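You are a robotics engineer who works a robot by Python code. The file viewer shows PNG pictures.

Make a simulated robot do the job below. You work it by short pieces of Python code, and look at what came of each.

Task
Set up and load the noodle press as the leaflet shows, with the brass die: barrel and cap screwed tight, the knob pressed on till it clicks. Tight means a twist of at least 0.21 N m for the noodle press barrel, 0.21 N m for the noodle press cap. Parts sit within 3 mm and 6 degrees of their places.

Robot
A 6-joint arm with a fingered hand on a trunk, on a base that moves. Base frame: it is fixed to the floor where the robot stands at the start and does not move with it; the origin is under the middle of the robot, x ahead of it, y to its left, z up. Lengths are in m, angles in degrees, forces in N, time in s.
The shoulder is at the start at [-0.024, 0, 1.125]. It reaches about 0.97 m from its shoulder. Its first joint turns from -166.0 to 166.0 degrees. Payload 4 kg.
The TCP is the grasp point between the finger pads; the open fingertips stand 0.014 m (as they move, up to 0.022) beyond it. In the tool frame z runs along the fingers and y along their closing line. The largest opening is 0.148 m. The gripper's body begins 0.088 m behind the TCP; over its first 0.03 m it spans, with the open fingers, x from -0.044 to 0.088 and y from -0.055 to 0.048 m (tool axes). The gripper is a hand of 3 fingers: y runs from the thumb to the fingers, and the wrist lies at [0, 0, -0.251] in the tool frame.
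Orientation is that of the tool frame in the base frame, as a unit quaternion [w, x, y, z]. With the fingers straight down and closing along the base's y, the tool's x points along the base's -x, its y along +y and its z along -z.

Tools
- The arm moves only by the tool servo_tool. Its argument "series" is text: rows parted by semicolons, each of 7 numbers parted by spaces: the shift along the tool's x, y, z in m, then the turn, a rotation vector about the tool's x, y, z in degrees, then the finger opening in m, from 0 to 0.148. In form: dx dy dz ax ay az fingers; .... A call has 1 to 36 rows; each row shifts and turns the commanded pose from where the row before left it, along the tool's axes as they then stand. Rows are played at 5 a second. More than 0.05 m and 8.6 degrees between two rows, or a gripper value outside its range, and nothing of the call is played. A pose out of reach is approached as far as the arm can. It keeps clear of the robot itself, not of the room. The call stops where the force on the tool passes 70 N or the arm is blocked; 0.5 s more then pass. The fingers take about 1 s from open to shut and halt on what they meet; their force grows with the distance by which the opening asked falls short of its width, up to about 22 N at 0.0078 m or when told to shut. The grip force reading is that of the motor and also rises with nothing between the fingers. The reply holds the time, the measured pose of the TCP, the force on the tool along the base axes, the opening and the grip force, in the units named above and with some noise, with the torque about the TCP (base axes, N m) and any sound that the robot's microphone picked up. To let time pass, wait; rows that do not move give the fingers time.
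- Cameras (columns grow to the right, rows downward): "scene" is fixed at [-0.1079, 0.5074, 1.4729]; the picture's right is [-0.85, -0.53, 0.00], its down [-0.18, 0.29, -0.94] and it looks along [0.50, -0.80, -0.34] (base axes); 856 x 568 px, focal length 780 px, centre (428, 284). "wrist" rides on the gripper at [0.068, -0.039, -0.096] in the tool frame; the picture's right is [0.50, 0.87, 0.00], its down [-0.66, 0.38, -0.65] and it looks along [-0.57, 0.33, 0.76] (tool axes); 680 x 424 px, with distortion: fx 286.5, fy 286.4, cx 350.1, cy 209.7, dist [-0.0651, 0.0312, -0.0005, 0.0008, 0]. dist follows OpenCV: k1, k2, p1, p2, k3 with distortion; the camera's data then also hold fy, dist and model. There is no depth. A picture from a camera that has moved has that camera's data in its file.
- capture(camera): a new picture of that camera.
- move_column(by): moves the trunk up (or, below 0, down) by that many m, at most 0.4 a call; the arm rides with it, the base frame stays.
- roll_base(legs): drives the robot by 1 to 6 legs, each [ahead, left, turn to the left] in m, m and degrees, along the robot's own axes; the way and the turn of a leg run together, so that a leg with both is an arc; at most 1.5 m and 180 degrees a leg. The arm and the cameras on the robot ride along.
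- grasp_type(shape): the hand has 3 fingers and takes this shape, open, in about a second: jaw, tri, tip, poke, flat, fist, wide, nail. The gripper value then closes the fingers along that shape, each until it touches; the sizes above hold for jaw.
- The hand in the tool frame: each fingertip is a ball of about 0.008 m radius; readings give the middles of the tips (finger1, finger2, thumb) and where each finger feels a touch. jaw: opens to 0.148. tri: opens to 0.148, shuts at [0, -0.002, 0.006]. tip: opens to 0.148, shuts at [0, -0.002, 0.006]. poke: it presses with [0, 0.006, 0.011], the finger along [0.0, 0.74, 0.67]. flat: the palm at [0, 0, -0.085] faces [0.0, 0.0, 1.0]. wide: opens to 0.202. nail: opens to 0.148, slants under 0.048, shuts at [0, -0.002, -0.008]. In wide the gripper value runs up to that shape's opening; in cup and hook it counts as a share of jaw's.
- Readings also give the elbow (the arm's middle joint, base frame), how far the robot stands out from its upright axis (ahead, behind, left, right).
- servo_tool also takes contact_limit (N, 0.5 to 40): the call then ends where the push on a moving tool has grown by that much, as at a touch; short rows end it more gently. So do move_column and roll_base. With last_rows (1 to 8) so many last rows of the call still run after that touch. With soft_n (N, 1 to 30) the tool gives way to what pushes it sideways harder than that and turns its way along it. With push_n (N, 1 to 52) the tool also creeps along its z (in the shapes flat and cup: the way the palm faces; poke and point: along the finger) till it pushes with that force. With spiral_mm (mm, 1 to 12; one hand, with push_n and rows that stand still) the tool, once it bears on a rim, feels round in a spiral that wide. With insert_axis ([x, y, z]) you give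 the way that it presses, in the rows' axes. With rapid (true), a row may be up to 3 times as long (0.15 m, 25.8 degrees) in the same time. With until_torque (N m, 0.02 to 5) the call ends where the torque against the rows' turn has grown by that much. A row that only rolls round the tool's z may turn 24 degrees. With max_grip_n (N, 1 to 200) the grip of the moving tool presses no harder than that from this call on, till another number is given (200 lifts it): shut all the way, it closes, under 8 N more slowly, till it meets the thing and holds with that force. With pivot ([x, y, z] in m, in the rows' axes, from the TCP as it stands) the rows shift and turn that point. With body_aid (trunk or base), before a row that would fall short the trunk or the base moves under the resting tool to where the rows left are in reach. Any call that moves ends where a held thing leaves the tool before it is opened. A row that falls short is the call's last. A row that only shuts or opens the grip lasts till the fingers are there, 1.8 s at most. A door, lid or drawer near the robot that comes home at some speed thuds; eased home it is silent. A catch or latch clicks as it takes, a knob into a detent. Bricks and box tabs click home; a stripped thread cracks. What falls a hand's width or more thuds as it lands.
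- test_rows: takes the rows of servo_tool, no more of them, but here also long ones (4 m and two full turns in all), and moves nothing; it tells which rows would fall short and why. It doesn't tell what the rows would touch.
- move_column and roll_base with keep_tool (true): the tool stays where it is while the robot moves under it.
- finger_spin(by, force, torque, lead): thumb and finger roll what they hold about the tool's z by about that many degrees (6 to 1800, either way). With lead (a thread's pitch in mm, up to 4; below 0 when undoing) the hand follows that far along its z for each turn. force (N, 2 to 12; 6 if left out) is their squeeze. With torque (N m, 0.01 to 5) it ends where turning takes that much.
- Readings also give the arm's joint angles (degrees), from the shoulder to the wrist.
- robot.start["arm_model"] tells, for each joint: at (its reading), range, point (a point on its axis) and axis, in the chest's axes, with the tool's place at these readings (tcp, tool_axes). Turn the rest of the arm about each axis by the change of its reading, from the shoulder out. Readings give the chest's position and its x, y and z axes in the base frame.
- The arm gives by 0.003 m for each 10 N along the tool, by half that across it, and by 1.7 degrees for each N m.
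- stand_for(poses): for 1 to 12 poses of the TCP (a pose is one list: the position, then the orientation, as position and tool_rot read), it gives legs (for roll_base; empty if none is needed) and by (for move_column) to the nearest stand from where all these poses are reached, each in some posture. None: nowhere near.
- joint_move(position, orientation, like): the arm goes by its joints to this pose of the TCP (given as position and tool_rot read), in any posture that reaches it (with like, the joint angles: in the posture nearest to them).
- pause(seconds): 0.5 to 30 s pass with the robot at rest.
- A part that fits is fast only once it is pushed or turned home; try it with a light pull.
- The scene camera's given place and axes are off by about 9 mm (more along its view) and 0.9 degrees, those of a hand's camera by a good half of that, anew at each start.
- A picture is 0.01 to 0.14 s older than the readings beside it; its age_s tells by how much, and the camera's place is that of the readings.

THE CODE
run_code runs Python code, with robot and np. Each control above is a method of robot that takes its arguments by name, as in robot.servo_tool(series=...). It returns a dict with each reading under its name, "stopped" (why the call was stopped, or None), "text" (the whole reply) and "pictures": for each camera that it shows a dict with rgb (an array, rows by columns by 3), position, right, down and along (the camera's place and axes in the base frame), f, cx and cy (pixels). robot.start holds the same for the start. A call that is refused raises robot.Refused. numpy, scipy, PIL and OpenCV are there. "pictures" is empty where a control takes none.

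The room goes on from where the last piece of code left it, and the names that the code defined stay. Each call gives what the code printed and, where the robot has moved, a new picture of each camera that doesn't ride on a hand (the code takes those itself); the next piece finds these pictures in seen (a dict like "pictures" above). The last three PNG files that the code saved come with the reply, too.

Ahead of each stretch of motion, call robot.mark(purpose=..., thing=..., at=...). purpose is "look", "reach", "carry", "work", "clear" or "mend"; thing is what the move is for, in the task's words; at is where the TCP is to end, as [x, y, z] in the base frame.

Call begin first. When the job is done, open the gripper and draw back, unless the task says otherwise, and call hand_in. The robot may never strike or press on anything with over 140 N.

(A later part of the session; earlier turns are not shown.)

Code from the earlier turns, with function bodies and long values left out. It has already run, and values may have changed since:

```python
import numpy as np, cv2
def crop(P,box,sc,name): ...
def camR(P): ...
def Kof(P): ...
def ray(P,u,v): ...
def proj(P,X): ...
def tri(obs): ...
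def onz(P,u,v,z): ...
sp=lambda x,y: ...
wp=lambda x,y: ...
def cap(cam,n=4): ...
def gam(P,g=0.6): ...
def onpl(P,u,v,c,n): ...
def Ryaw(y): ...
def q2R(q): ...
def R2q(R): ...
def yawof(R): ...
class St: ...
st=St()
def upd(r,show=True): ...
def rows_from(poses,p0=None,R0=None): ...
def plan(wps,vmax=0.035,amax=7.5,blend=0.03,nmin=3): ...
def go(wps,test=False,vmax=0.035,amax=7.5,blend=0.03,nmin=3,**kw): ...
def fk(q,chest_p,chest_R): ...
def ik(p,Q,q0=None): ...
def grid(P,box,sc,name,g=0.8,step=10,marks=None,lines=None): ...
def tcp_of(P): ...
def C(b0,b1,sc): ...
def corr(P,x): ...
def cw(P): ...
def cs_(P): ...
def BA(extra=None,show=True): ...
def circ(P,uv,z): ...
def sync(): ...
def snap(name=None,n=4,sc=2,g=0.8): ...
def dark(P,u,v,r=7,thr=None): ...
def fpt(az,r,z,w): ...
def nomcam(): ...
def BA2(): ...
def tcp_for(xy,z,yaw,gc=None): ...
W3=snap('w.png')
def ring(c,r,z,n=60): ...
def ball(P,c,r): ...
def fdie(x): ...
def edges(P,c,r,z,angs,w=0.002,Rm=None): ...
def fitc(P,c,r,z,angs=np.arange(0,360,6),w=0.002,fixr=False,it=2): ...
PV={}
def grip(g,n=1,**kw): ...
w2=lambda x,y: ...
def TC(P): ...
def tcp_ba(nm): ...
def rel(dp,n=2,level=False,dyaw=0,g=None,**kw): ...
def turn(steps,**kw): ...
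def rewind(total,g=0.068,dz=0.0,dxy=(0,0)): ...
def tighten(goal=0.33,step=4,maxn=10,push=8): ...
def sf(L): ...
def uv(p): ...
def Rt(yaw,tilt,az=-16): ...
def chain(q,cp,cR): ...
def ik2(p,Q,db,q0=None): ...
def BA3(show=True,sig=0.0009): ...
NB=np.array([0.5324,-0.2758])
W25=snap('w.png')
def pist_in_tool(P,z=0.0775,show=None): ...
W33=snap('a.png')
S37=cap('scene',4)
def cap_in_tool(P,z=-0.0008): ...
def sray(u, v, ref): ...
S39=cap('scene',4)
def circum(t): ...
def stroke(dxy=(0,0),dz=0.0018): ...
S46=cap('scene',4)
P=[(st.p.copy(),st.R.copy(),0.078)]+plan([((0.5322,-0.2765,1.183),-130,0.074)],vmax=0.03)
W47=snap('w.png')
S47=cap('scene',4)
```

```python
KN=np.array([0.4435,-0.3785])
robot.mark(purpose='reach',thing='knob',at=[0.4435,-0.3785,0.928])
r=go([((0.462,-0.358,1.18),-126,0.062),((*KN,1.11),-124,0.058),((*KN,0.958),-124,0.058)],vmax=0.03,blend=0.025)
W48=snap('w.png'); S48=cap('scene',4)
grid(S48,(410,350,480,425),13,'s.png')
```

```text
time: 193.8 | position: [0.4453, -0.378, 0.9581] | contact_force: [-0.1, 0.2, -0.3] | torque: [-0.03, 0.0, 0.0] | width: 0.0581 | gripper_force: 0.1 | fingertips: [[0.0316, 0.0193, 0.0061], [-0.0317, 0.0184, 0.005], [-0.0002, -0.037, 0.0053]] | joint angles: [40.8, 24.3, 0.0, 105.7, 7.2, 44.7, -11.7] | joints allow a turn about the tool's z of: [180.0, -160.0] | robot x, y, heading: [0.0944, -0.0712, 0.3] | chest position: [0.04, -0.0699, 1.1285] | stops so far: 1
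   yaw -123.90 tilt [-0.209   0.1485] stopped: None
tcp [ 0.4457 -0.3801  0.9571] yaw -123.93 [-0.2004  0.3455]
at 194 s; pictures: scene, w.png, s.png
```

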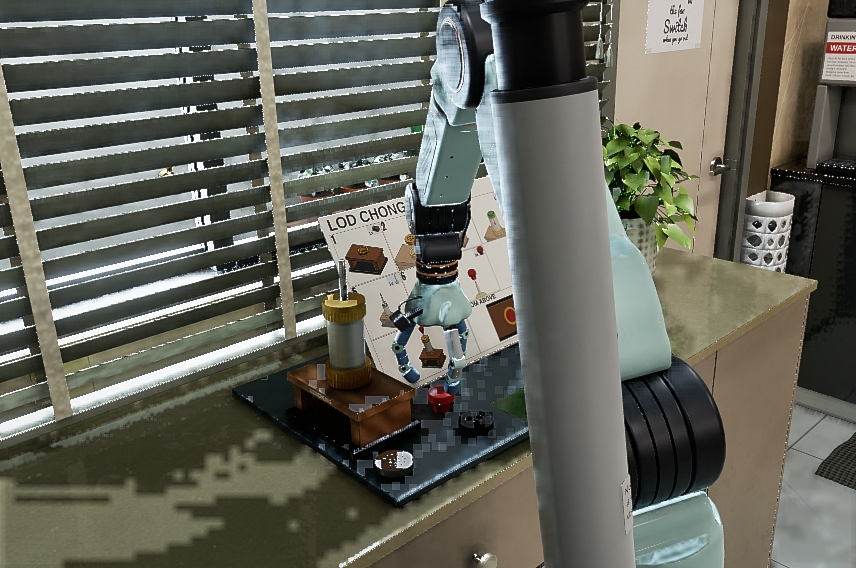

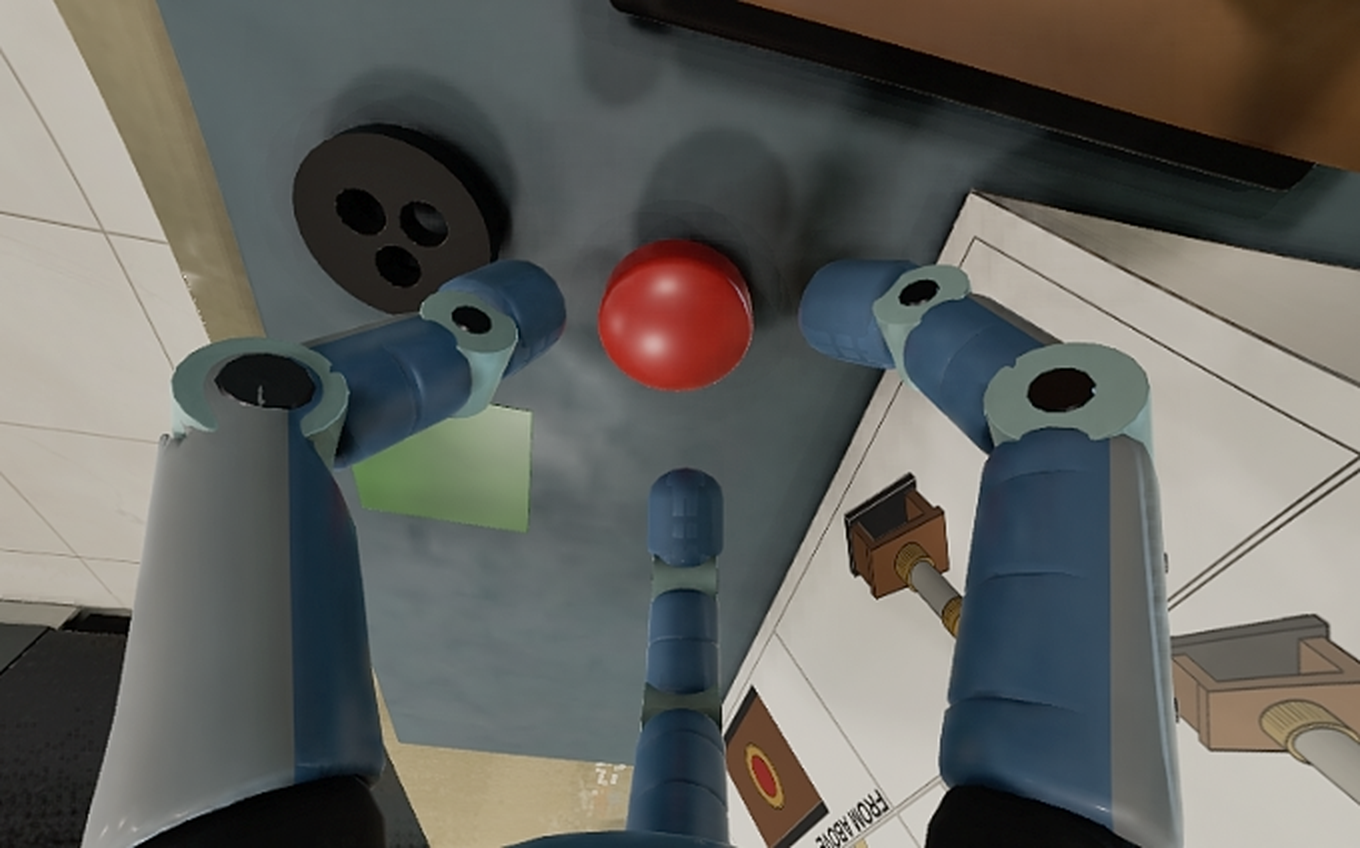

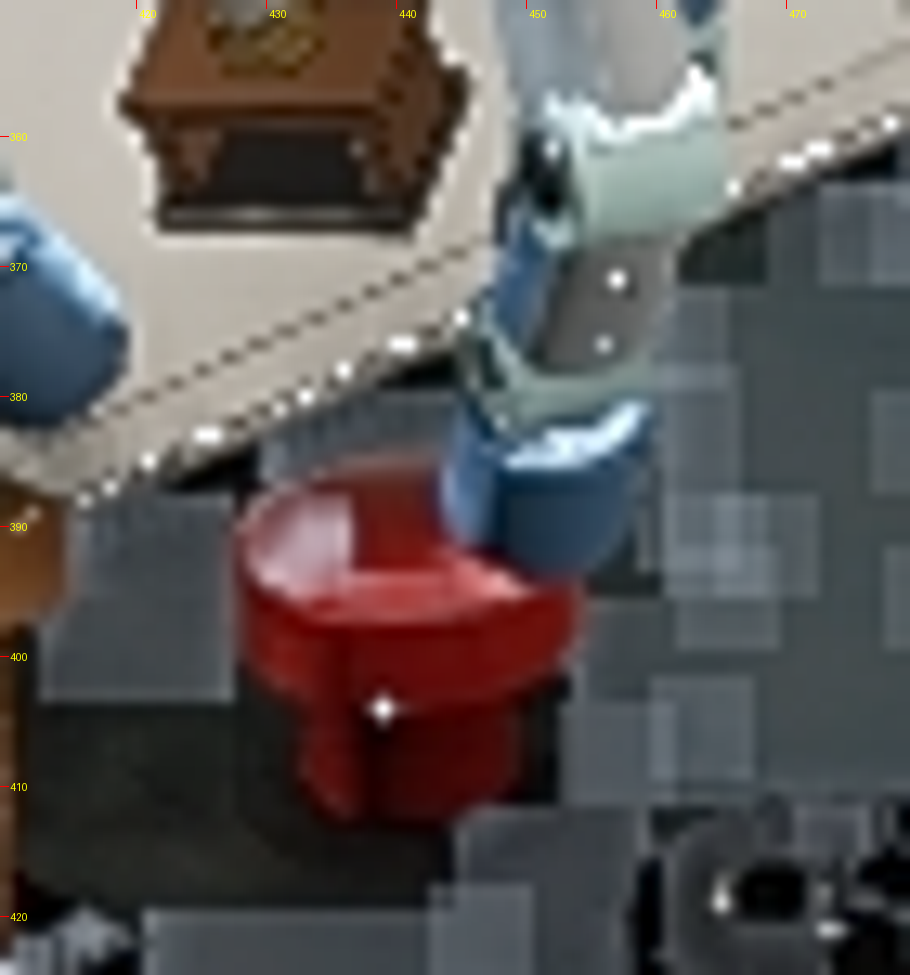

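```python
def redmask(P):
    a=P['rgb'].astype(float); return a[...,0]-0.5*(a[...,1]+a[...,2])
def knob_lines(P,c,z1,z2,R=0.020,rn=0.0125,z0=0.8965): return [proj(P,ring(c,R,z1)),proj(P,ring(c,R,z2)),proj(P,ring(c,rn,z0))]
Q=cw(W48); caz=86
for z in (0.916,0.918,0.920): print('low',z,fitc(Q,KN,0.020,z,np.arange(caz-70,caz+70,4),w=0.003)[:2])
for z in (0.927,0.929,0.931): print('top',z,fitc(Q,KN,0.020,z,np.arange(caz+100,caz+260,4),w=0.003)[:2])
c=np.array([0.4435,-0.3788])
grid(W48,(285,105,390,210),9,'a.png',lines=knob_lines(Q,c,0.918,0.929))
grid(W3,(385,260,475,345),10,'b.png',lines=knob_lines(PV['W3'],c,0.918,0.929))
grid(S39,(418,378,465,420),18,'c.png',lines=knob_lines(cs_(S39),c,0.918,0.929))
```

```text
low 0.916 (array([ 0.4436, -0.3785]), np.float64(0.01992876000489946))
low 0.918 (array([ 0.4438, -0.3774]), np.float64(0.019626853870646645))
low 0.92 (array([ 0.4439, -0.3763]), np.float64(0.019351280217694663))
top 0.927 (array([ 0.4433, -0.3784]), np.float64(0.01924739579467768))
top 0.929 (array([ 0.4435, -0.3772]), np.float64(0.018954526211410465))
top 0.931 (array([ 0.4437, -0.3761]), np.float64(0.018617754632842293))
at 194 s; pictures: a.png, b.png, c.png
```

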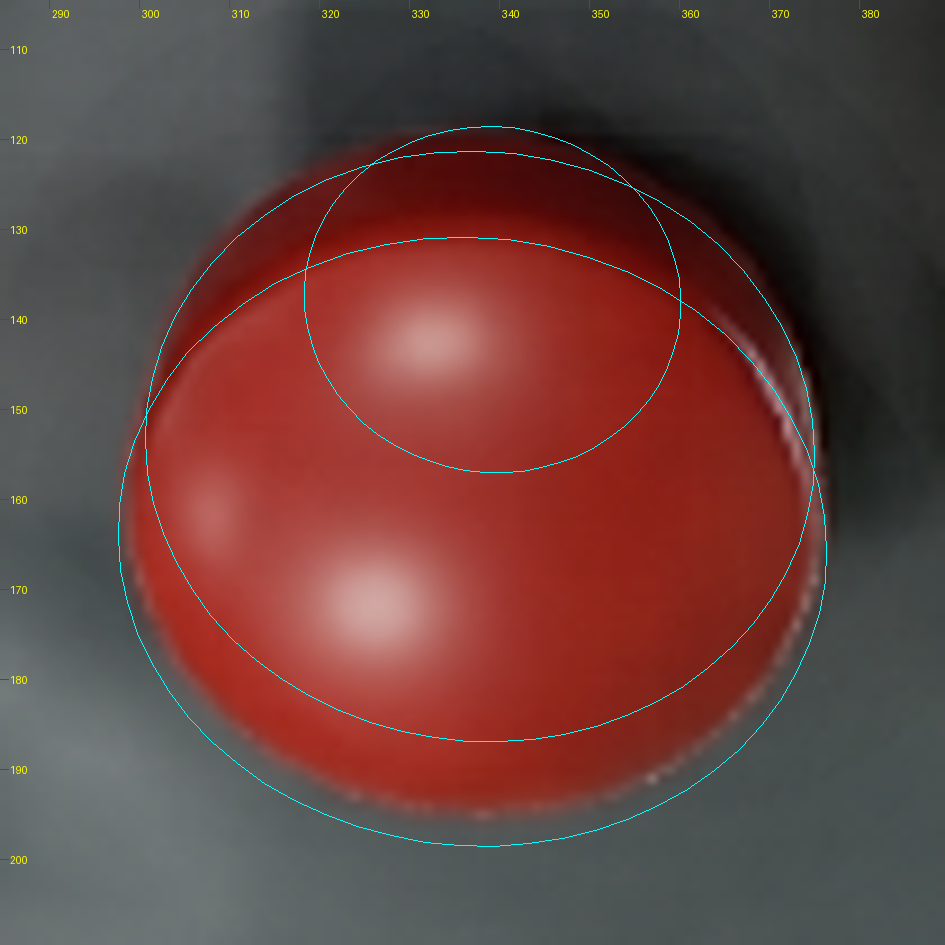

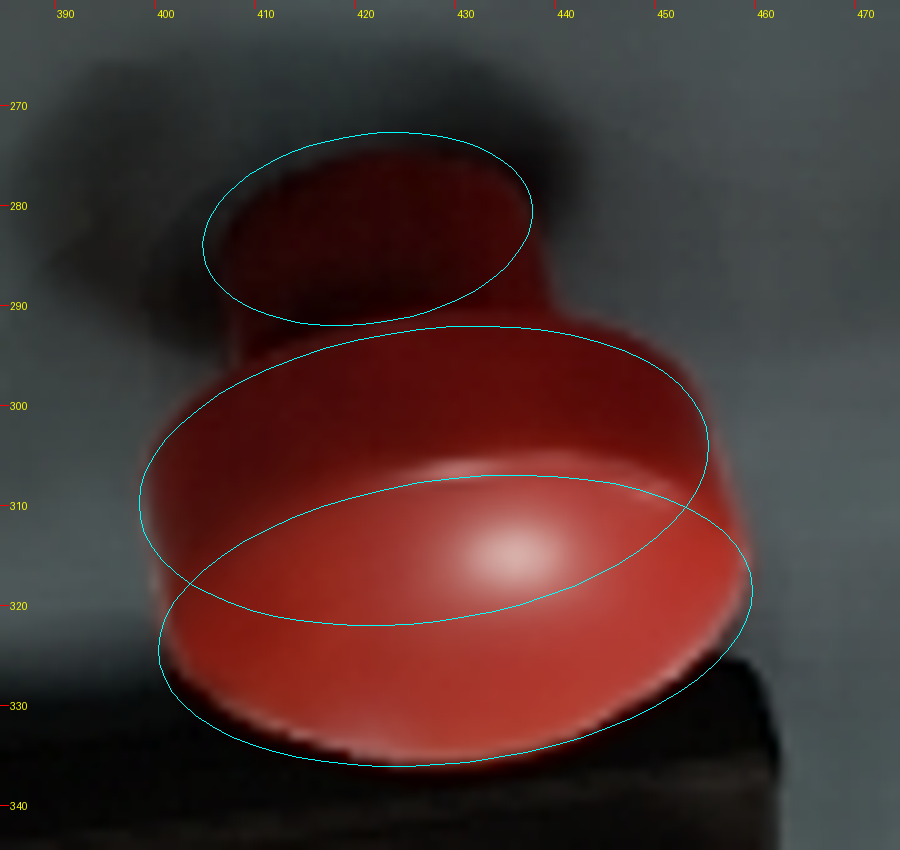

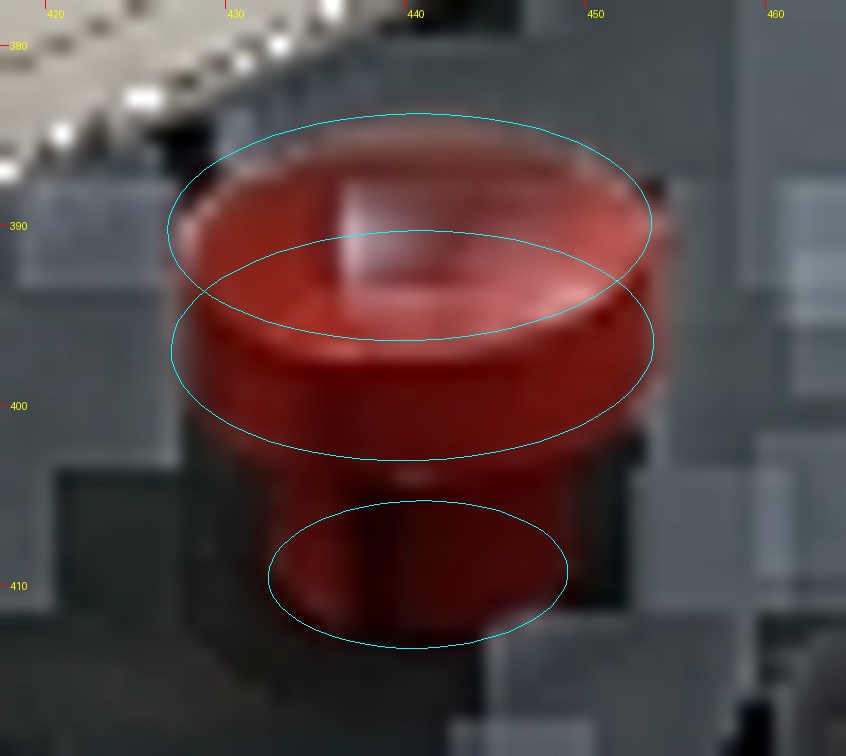

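```python
p=st.p+[-0.0021,0.0014,0]
r=go([((p[0],p[1],st.p[2]-0.012),-124,0.058),((p[0],p[1],st.p[2]-0.0296),-124,0.054)],vmax=0.012,blend=0.005)
W49=snap()
T_=TC(W49); zt=st.p[2]-0.9262
print(fitc(T_,[0,0],0.0195,zt,np.arange(150-80,150+80,4),w=0.003)[:2],fitc(T_,[0,0],0.0197,zt+0.0102,np.arange(-30-70,-30+70,4),w=0.003)[:2],zt)
r=grip(0.02,2,max_grip_n=22)
W50=snap('w.png'); S50=cap('scene',4)
grid(S50,(410,350,480,425),13,'s.png')
```

```text
time: 195.1 | position: [0.442, -0.3782, 0.9282] | contact_force: [0.5, -1.2, 0.0] | torque: [0.01, 0.01, 0.03] | width: 0.053 | gripper_force: 0.1 | fingertips: [[0.0297, 0.0169, 0.0062], [-0.0312, 0.0173, 0.0061], [0.0008, -0.035, 0.0058]] | joint angles: [40.5, 26.6, 0.0, 107.7, 7.6, 40.0, -12.1] | joints allow a turn about the tool's z of: [180.0, -160.0] | robot x, y, heading: [0.0945, -0.0712, 0.3] | chest position: [0.0401, -0.07, 1.1285] | stops so far: 1
   yaw -123.95 tilt [0.2022 0.1077] stopped: None
tcp [ 0.4436 -0.3785  0.929 ] yaw -123.86 [ 0.0826 -0.0244]
(array([-0.0015,  0.0018]), np.float64(0.01919208127021092)) (array([0.0001, 0.001 ]), np.float64(0.02004485394328912)) 0.0028259161051609194
time: 196.3 | position: [0.4418, -0.378, 0.9283] | contact_force: [0.2, -0.5, 0.4] | mean force: [0.04, 0.18, 0.31] | torque: [0.02, 0.01, -0.03] | width: 0.0336 | gripper_force: 21.8 | fingertips: [[0.0215, 0.0117, 0.0063], [-0.0211, 0.0119, 0.0048], [0.0004, -0.0231, 0.0041]] | touch: [[0.017, 0.0098, 0.0058], [-0.0177, 0.01, 0.0064], [0.0001, -0.0193, 0.0062]] | joint angles: [40.5, 26.6, 0.0, 107.8, 7.6, 39.9, -12.1] | joints allow a turn about the tool's z of: [180.0, -160.0] | robot x, y, heading: [0.0944, -0.0712, 0.3] | chest position: [0.04, -0.0699, 1.1285] | stops so far: 1
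   yaw -123.95 tilt [ 0.155  -0.0473] stopped: None
tcp [ 0.4434 -0.3784  0.9291] yaw -123.84 [ 0.1108 -0.0539]
at 196 s; pictures: scene, w.png, s.png
```

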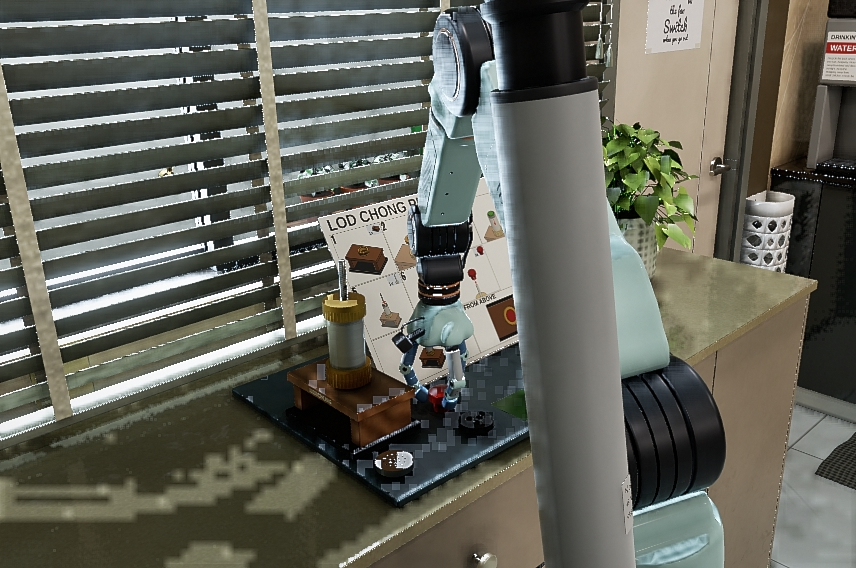

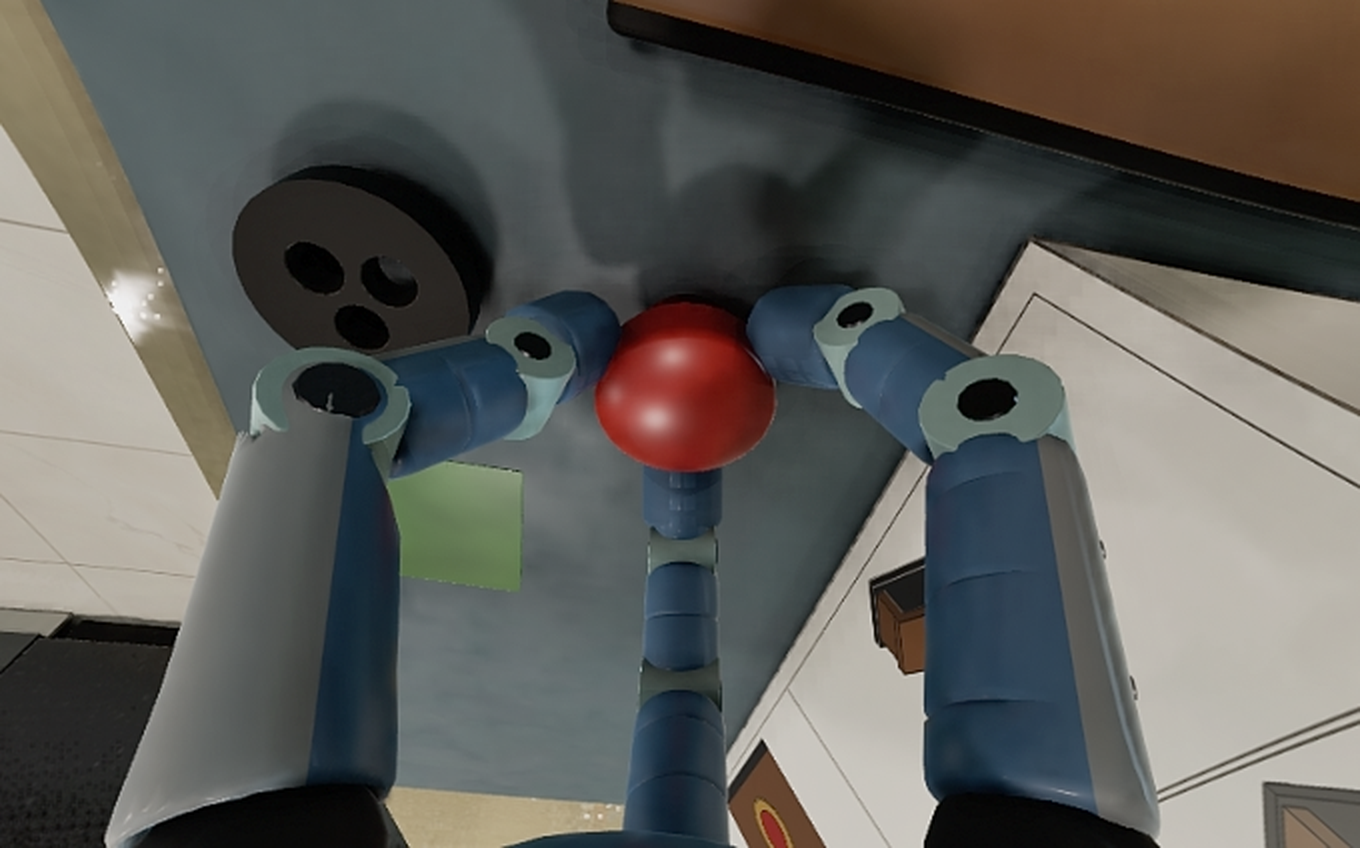

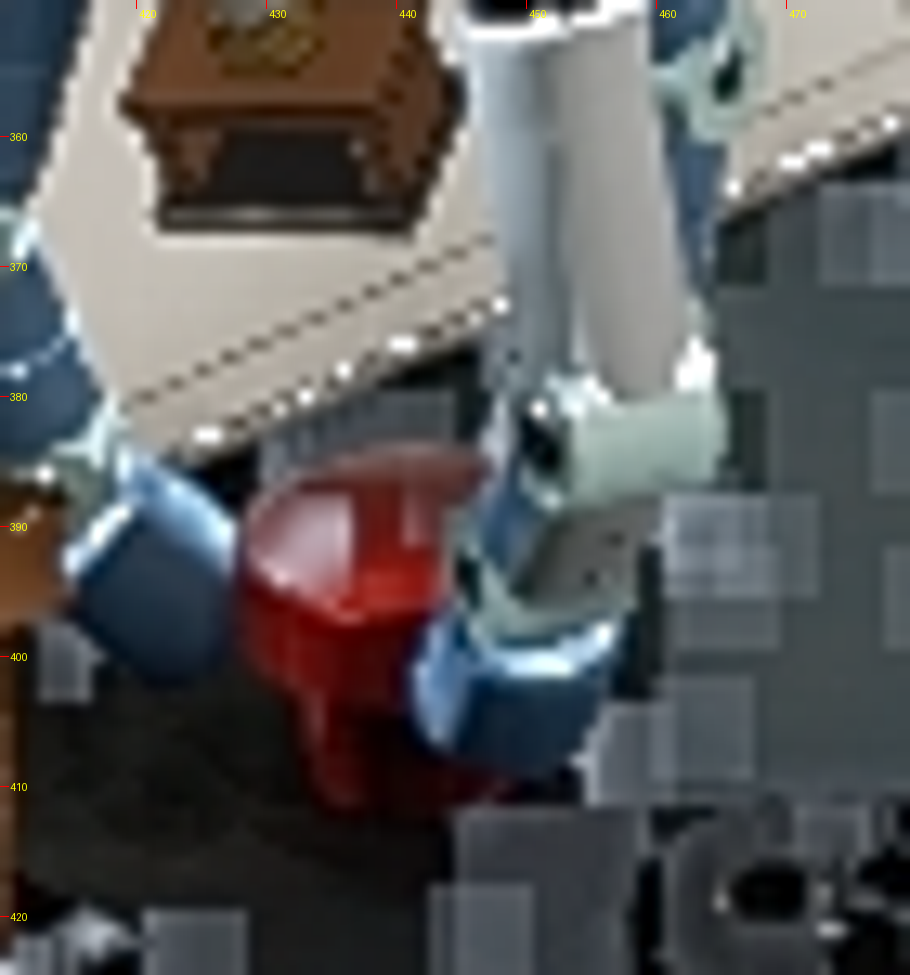

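```python
Q=cw(W47)
cc,rc,uv_,e=fitc(Q,NB,0.0297,1.093,np.arange(0,360,5),w=0.003); print('cap top',cc,rc,len(uv_))
for z in (1.091,1.095): print(z,fitc(Q,NB,0.0297,z,np.arange(0,360,5),w=0.003)[:2])
print('stem top',onz(Q,*w2(676,341),1.149),onz(Q,*w2(676,341),1.151))
robot.mark(purpose='carry',thing='knob',at=[0.5325,-0.2765,1.165])
SP=np.array([0.5325,-0.2765])
r=go([((st.p[0],st.p[1],1.17),-150,0.02),((0.49,-0.325,1.215),-165,0.02),((*SP,1.218),-172,0.02),((*SP,1.194),-172,0.02)],vmax=0.028,blend=0.02)
W51=snap('w.png'); S51=cap('scene',4)
grid(S51,(310,210,375,310),10,'s.png')
```

```text
cap top [ 0.5314 -0.2757] 0.029221109084931595 63
1.091 (array([ 0.5312, -0.2765]), np.float64(0.02954244467098942))
1.095 (array([ 0.5316, -0.2748]), np.float64(0.028902303328426058))
stem top [ 0.5309 -0.2766  1.149 ] [ 0.5312 -0.2753  1.151 ]
time: 200.0 | position: [0.5303, -0.2739, 1.1944] | contact_force: [1.3, 0.5, -0.2] | torque: [-0.01, 0.04, -0.01] | width: 0.0336 | gripper_force: 22.1 | fingertips: [[0.0215, 0.0117, 0.0063], [-0.0204, 0.0125, 0.0053], [0.0004, -0.0231, 0.0041]] | touch: [[0.0172, 0.01, 0.006], [-0.0171, 0.01, 0.0054], [0.0, -0.0187, 0.0061]] | joint angles: [26.3, 12.2, 0.0, 80.7, 3.2, 80.4, 55.2] | joints allow a turn about the tool's z of: [110.0, -220.0] | robot x, y, heading: [0.0944, -0.0712, 0.3] | chest position: [0.0402, -0.07, 1.1285] | stops so far: 1
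   yaw -171.86 tilt [-0.2122 -0.2447] stopped: None
tcp [ 0.5318 -0.2759  1.1945] yaw -171.80 [-0.1253 -0.2   ]
at 200 s; pictures: scene, w.png, s.png
```

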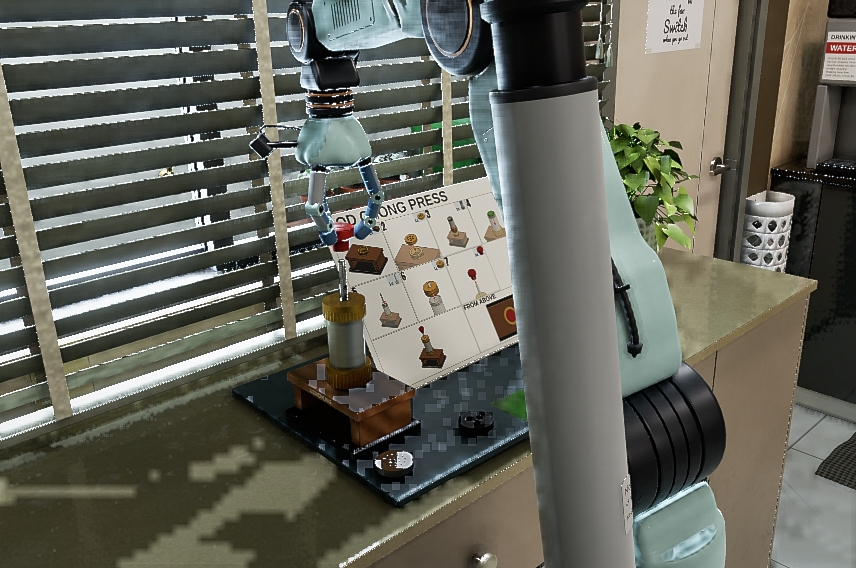

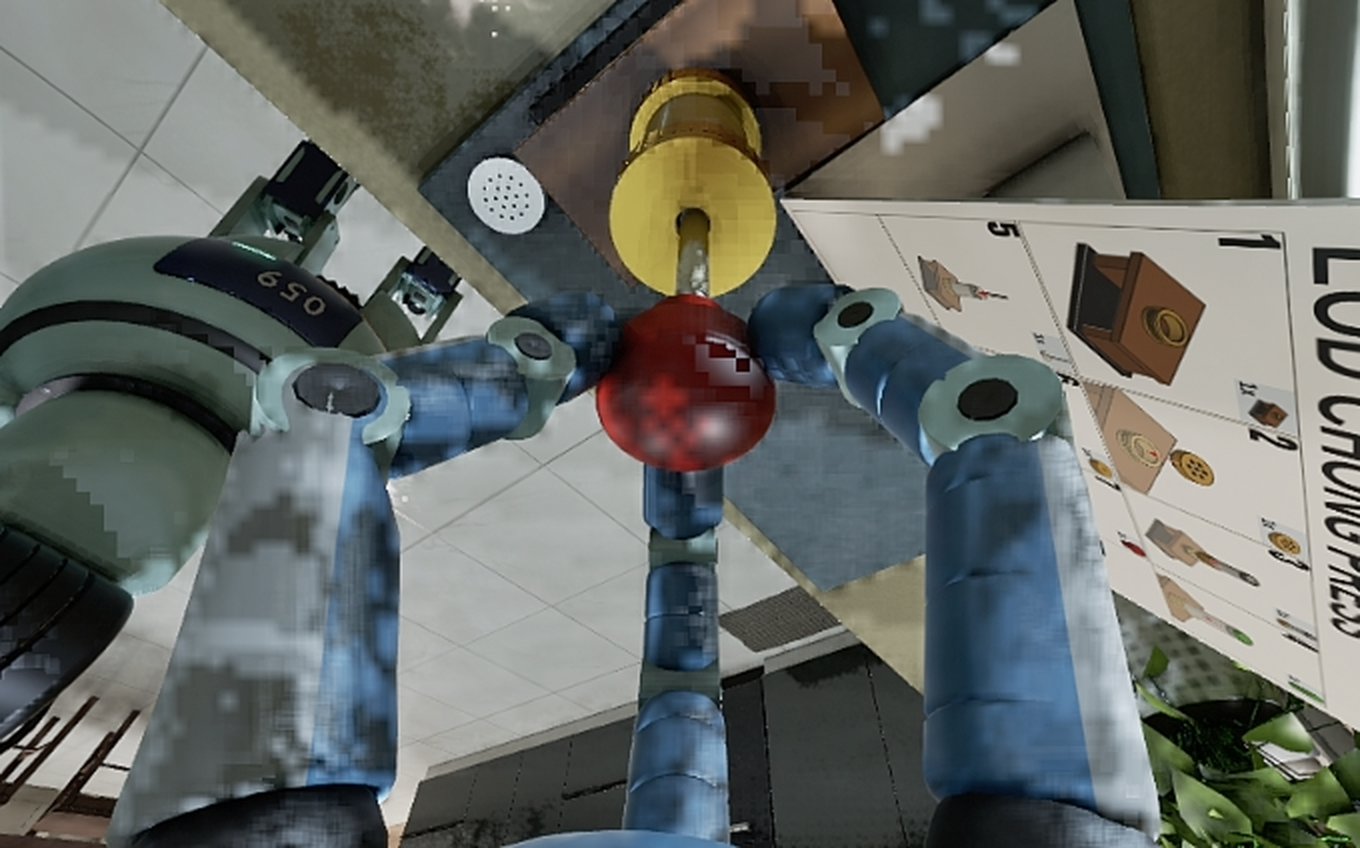

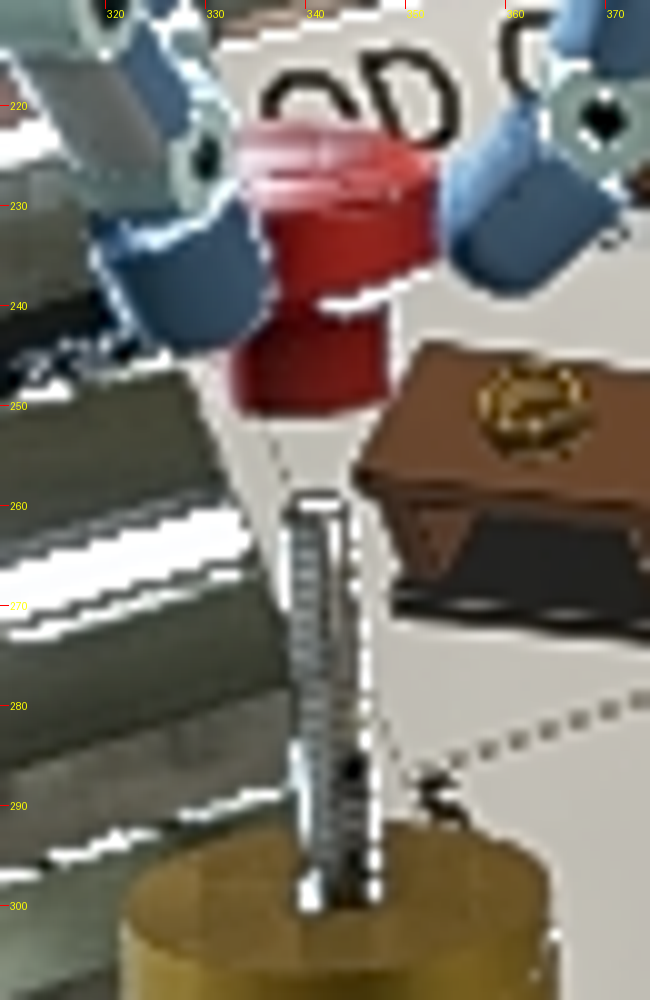

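```python
def edge_lr(P,v0,v1,u0,u1):
    a=P['rgb'][v0:v1+1,u0:u1+1].astype(float).mean(0); return a
print('scene neck rows'); print(np.c_[np.arange(329,352),edge_lr(S51,246,248,329,351)].round(0).T)
print('scene stem rows'); print(np.c_[np.arange(334,350),edge_lr(S51,260,263,334,349)].round(0).T)
T_=TC(W51); zt=0.0018
k1=fitc(T_,[0,0],0.0195,zt,np.arange(150-80,150+80,4),w=0.002); print('head top',k1[:2],len(k1[2]))
Q=cw(W51); cc,rc,uv_,e=fitc(Q,NB,0.0296,1.0915,np.arange(0,360,5),w=0.003); print('cap top',cc,rc,len(uv_))
kw=W51['tp']+W51['tR']@np.r_[k1[0],0.032]; print('neck end',kw,(cc-kw[:2])*1000)
grid(W51,(295,90,395,245),7,'a.png',g=0.7,marks=k1[2],lines=[proj(Q,[[*kw[:2],z] for z in (1.0915,1.149)]),proj(T_,ring(k1[0],0.0112,0.032))])
```

```text
scene neck rows
[[329. 330. 331. 332. 333. 334. 335. 336. 337. 338. 339. 340. 341. 342. 343. 344. 345. 346. 347. 348. 349. 350. 351.]
 [199. 203. 204. 189. 105.  69.  48.  46.  51.  58.  64.  71.  76.  80.  85.  89.  91.  91.  79.  91. 216. 131.  75.]
 [197. 198. 191. 160.  59.  18.   3.   6.   9.  11.  11.  12.  12.  13.  14.  14.  14.  14.  12.  45. 191. 111.  50.]
 [190. 193. 192. 166.  65.  19.   3.   5.   7.   9.   9.  10.  10.  10.  11.  11.  10.  11.  11.  47. 192. 104.  34.]]
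scene stem rows
[[334. 335. 336. 337. 338. 339. 340. 341. 342. 343. 344. 345. 346. 347. 348. 349.]
 [159. 174. 179. 185. 142.  62. 120. 110. 136. 208.  83. 229. 187. 185.  92.  42.]
 [159. 174. 178. 185. 143.  64. 122. 111. 136. 208.  82. 228. 184. 180.  84.  29.]
 [154. 166. 169. 178. 138.  60. 120. 109. 133. 206.  78. 226. 177. 172.  75.  21.]]
head top (array([-0.0005,  0.0014]), np.float64(0.019779518918510364)) 37
cap top [ 0.5327 -0.2772] 0.029571686686222558 68
neck end [ 0.5314 -0.2775  1.1625] [1.2745 0.3084]
at 200 s; pictures: a.png
```

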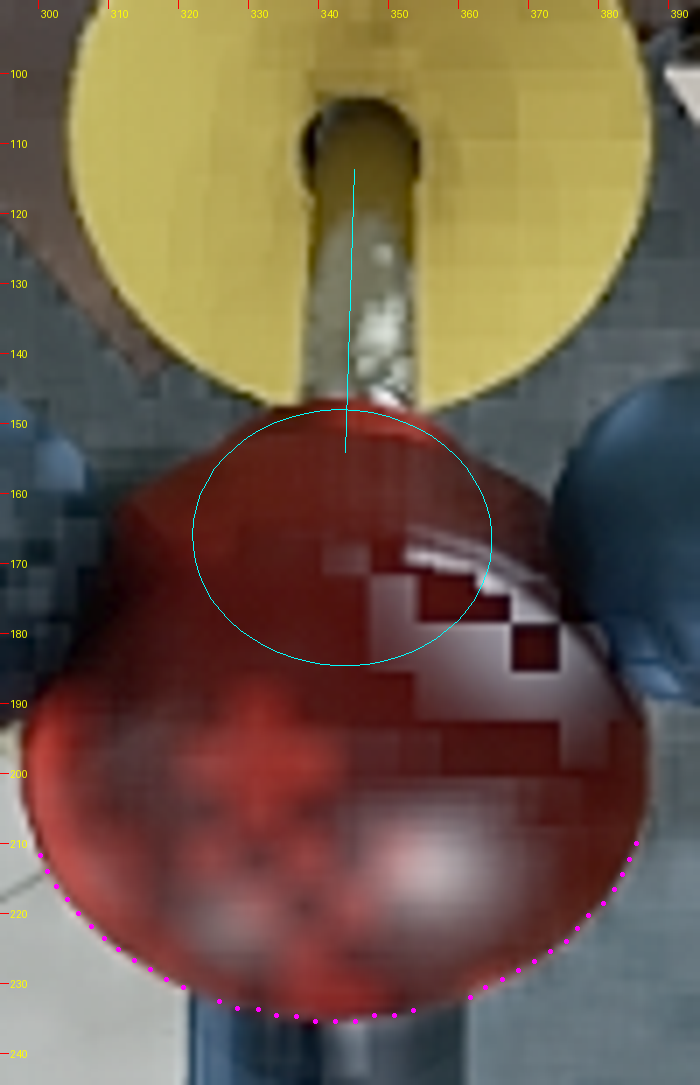

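```python
P=rel([0.0004,-0.0009,-0.005],2,level=True); P+=[(P[-1][0]+[0,0,-0.005],P[-1][1],st.g)]
r=upd(robot.servo_tool(series=rows_from(P)))
W52=snap(); S52=cap('scene',4)
print(np.c_[np.arange(329,352),edge_lr(S52,253,255,329,351)].round(0).T[:3])
T_=TC(W52); k1=fitc(T_,[0,0],0.0195,zt,np.arange(150-80,150+80,4),w=0.002); print('head top',k1[:2],len(k1[2]))
Q=cw(W52); cc,rc,uv_,e=fitc(Q,NB,0.0296,1.0915,np.arange(0,360,5),w=0.003); print('cap top',cc,rc,len(uv_))
kw=W52['tp']+W52['tR']@np.r_[k1[0],0.032]; print('neck end',kw,(cc-kw[:2])*1000)
grid(W52,(305,90,385,175),11,'a.png',g=0.7,lines=[proj(Q,[[*kw[:2],z] for z in (1.0915,1.149)]),proj(T_,ring(k1[0],0.0112,0.032))])
grid(S52,(320,230,365,280),18,'s.png')
```

```text
time: 201.0 | position: [0.5325, -0.2749, 1.1825] | contact_force: [1.0, -0.4, -0.7] | torque: [-0.01, -0.01, -0.02] | width: 0.0337 | gripper_force: 21.2 | fingertips: [[0.0213, 0.0133, 0.0056], [-0.0204, 0.0125, 0.0053], [0.0004, -0.0231, 0.0041]] | touch: [[0.0162, 0.0097, 0.0057], [-0.0166, 0.0111, 0.0054], [-0.0002, -0.0182, 0.0057]] | joint angles: [26.2, 12.5, 0.0, 82.2, 3.2, 78.5, 55.2] | joints allow a turn about the tool's z of: [110.0, -220.0] | robot x, y, heading: [0.0945, -0.0712, 0.3] | chest position: [0.0401, -0.0699, 1.1285] | stops so far: 1
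   yaw -171.74 tilt [ 0.0083 -0.1143] stopped: None
tcp [ 0.533  -0.2757  1.1836] yaw -171.77 [-0.1005 -0.0818]
[[329. 330. 331. 332. 333. 334. 335. 336. 337. 338. 339. 340. 341. 342. 343. 344. 345. 346. 347. 348. 349. 350. 351.]
 [ 36.  46. 160. 186. 115.  68.  45.  45.  49.  56.  62.  66.  72.  77.  82.  86.  91.  91.  76.  95. 249.  81.  72.]
 [ 45.  52. 160. 170.  80.  25.   5.   7.   9.  11.  12.  12.  12.  12.  13.  14.  15.  16.  12.  57. 235.  63.  46.]]
head top (array([-0.0009,  0.0017]), np.float64(0.01959626694624535)) 39
cap top [ 0.5321 -0.2768] 0.029764335890882565 65
neck end [ 0.5323 -0.2775  1.1516] [-0.2056  0.7002]
at 201 s; pictures: scene, a.png, s.png
```

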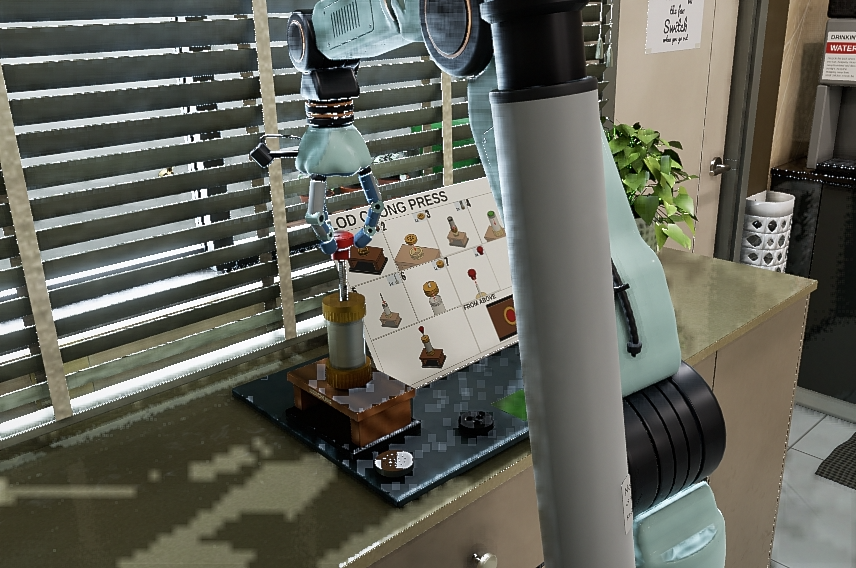

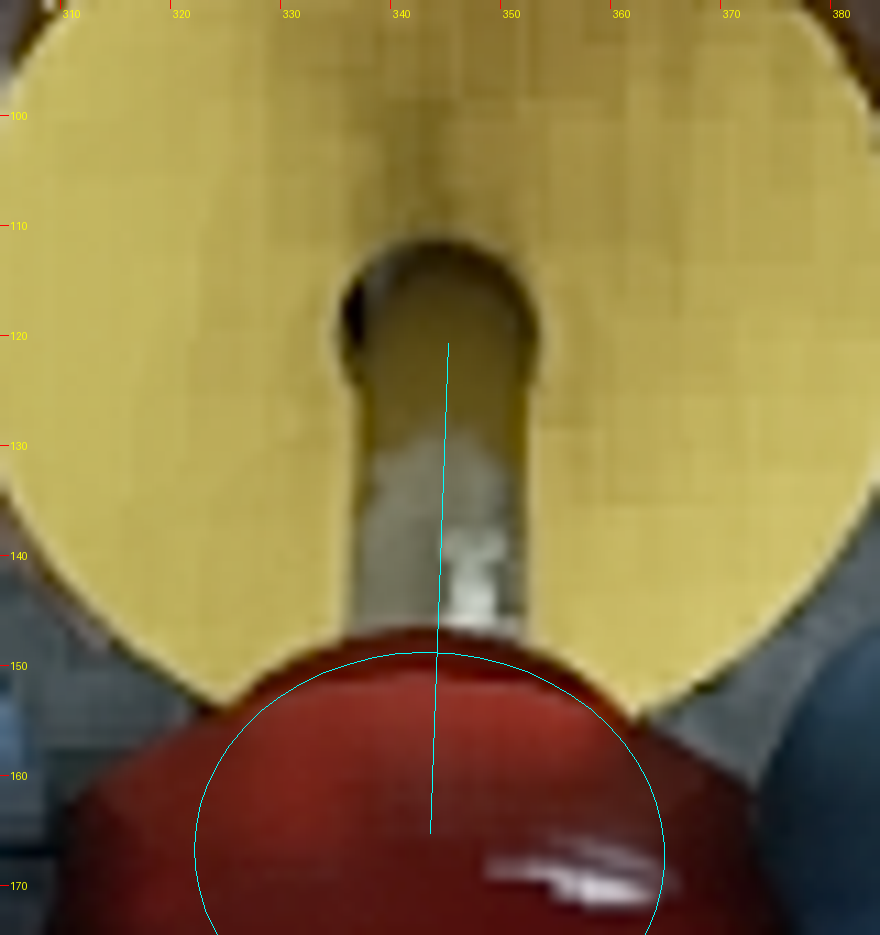

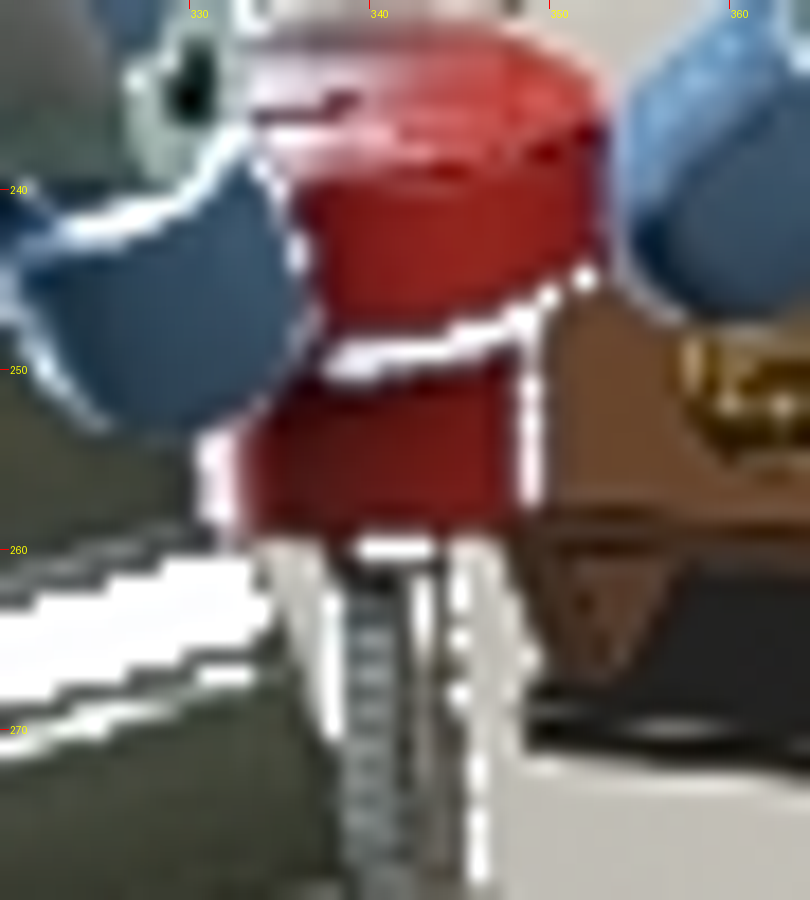

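```python
robot.mark(purpose='work',thing='knob',at=[0.5325,-0.2762,1.165])
P=[(st.p+[-0.0006,-0.0004,-0.001-0.003*i],st.R,st.g) for i in range(0,10)]
r=upd(robot.servo_tool(series=rows_from(P),contact_limit=4))
W53=snap('w.png'); S53=cap('scene',4)
grid(S53,(315,225,375,310),12,'s.png')
```

```text
time: 203.2 | position: [0.5324, -0.2766, 1.1672] | contact_force: [0.2, -0.9, -1.2] | torque: [0.04, -0.02, -0.02] | width: 0.0336 | gripper_force: 22.3 | fingertips: [[0.0213, 0.0133, 0.0056], [-0.0204, 0.0125, 0.0053], [0.0004, -0.0231, 0.0041]] | touch: [[0.017, 0.0108, 0.0056], [-0.0168, 0.0111, 0.0052], [-0.0005, -0.0194, 0.0068]] | joint angles: [26.2, 12.7, 0.0, 84.6, 3.3, 75.8, 55.0] | joints allow a turn about the tool's z of: [110.0, -220.0] | robot x, y, heading: [0.0944, -0.0712, 0.3] | chest position: [0.04, -0.0699, 1.1285] | heard: snap | stops so far: 1 | stopped in row 9: the force on the tool changed by as much as was asked; the commanded pose now lies on the row's line, as far along as the tool got
   yaw -171.74 tilt [ 0.1226 -0.1061] stopped: stopped in row 9: the force on the tool changed by as much as was asked; the commanded pose now lies on the row's line, as far along as the tool got
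tcp [ 0.5309 -0.2759  1.166 ] yaw -171.80 [ 0.0871 -0.0928]
at 203 s; pictures: scene, w.png, s.png
```

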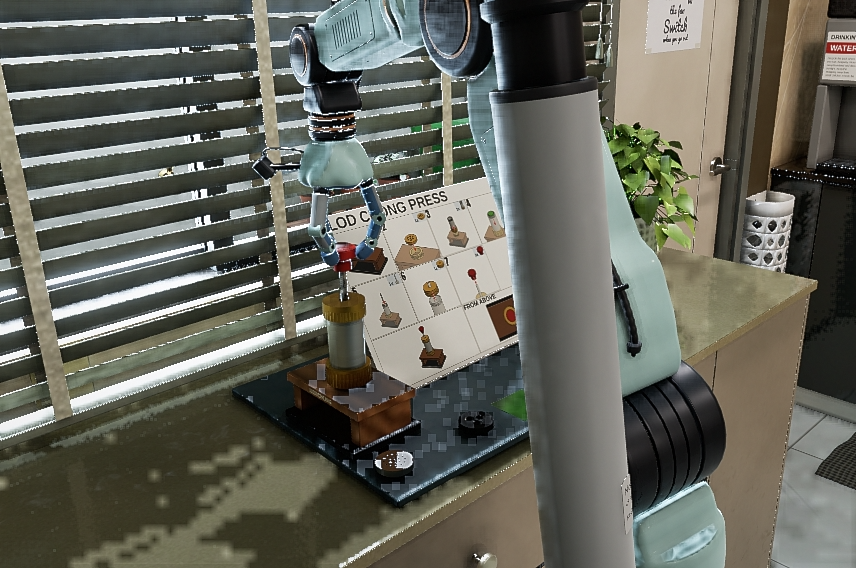

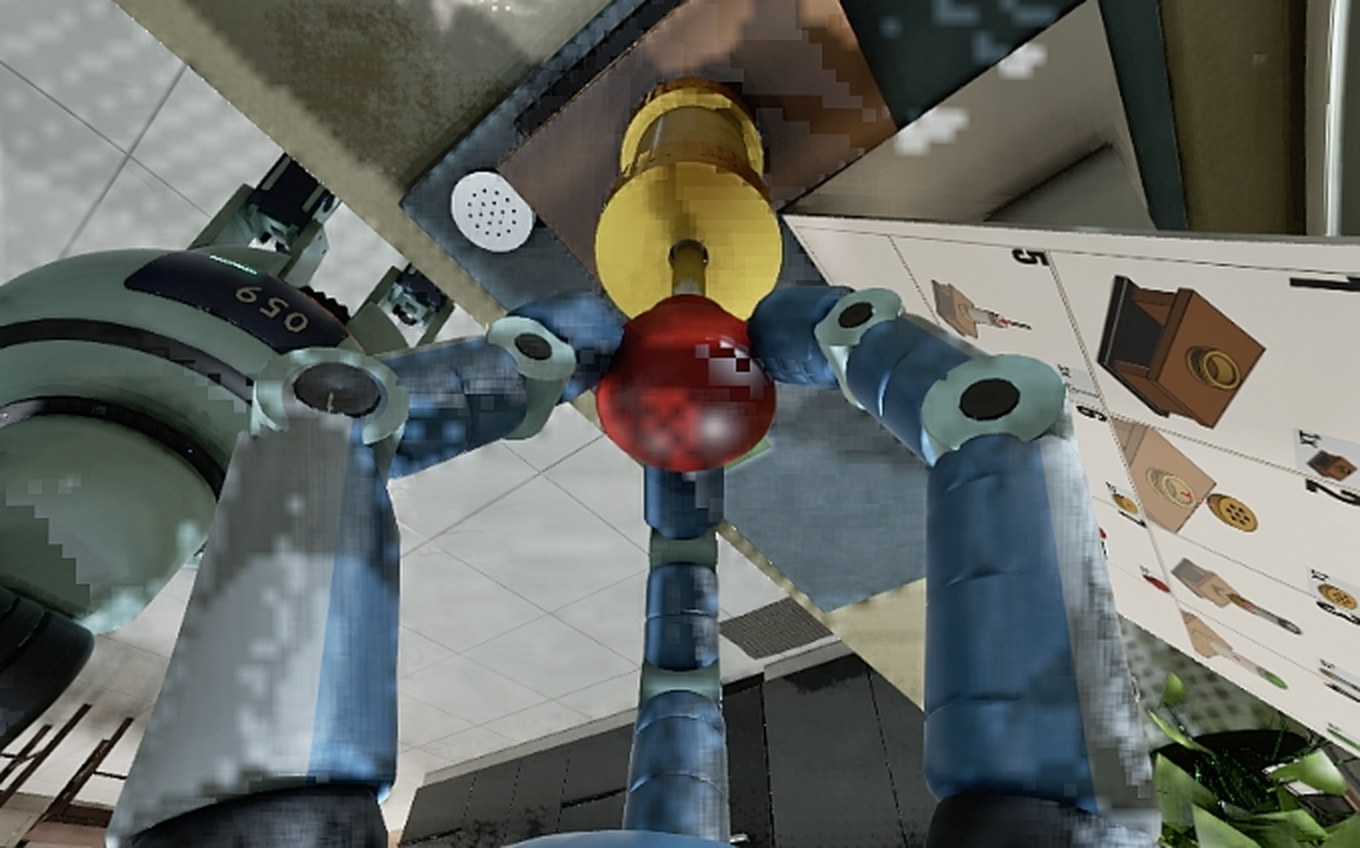

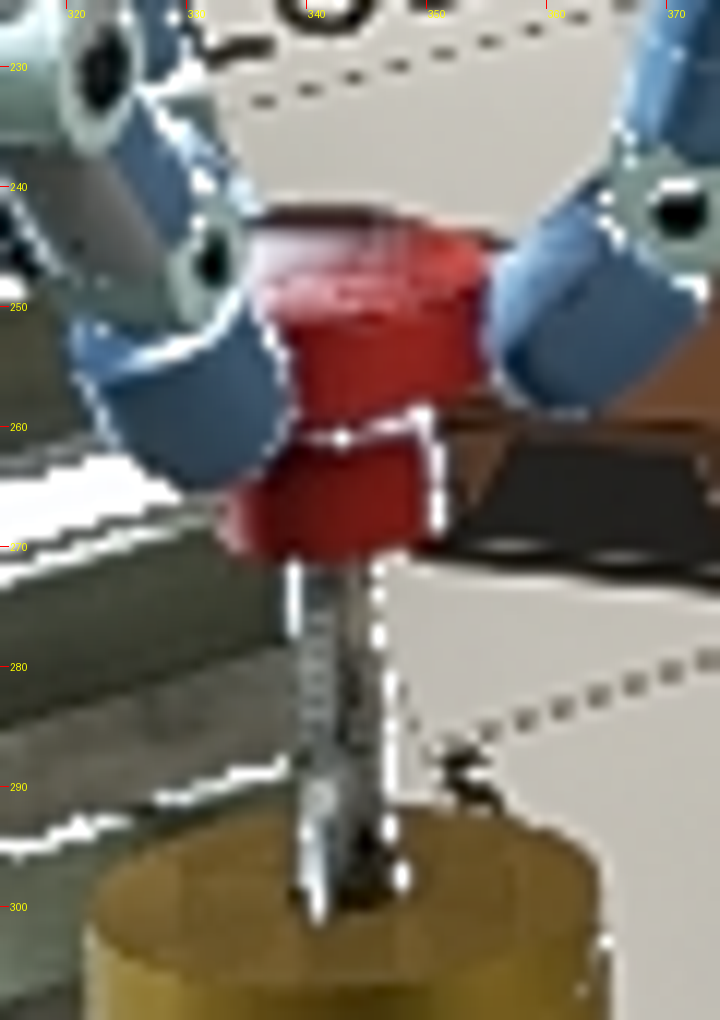

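```python
r=upd(robot.servo_tool(series=';'.join(['0 0 0 0 0 0 0.02']*5),push_n=10))
W54=snap(); S54=cap('scene',4)
crop(np.hstack([gam(S53)[225:310,315:375],gam(S54)[225:310,315:375]]),(0,0,120,85),11,'s.png')
```

```text
time: 204.4 | position: [0.5316, -0.2764, 1.1655] | contact_force: [-0.5, 0.6, 9.8] | mean force: [-0.26, 0.35, 8.54] | torque: [0.05, 0.02, -0.01] | width: 0.0341 | gripper_force: 22.3 | fingertips: [[0.0213, 0.0133, 0.0056], [-0.0204, 0.0125, 0.0053], [0.0004, -0.0231, 0.0041]] | touch: [[0.0172, 0.0097, 0.006], [-0.0172, 0.0109, 0.0065], [0.0001, -0.0192, 0.0066]] | joint angles: [26.2, 12.8, 0.0, 84.7, 3.3, 75.5, 55.0] | joints allow a turn about the tool's z of: [110.0, -220.0] | robot x, y, heading: [0.0944, -0.0712, 0.3] | chest position: [0.0403, -0.0704, 1.129] | stops so far: 1
   yaw -171.62 tilt [ 0.1311 -0.2203] stopped: None
tcp [ 0.531  -0.2777  1.1648] yaw -171.74 [ 0.2956 -0.1829]
at 204 s; pictures: scene, s.png
```

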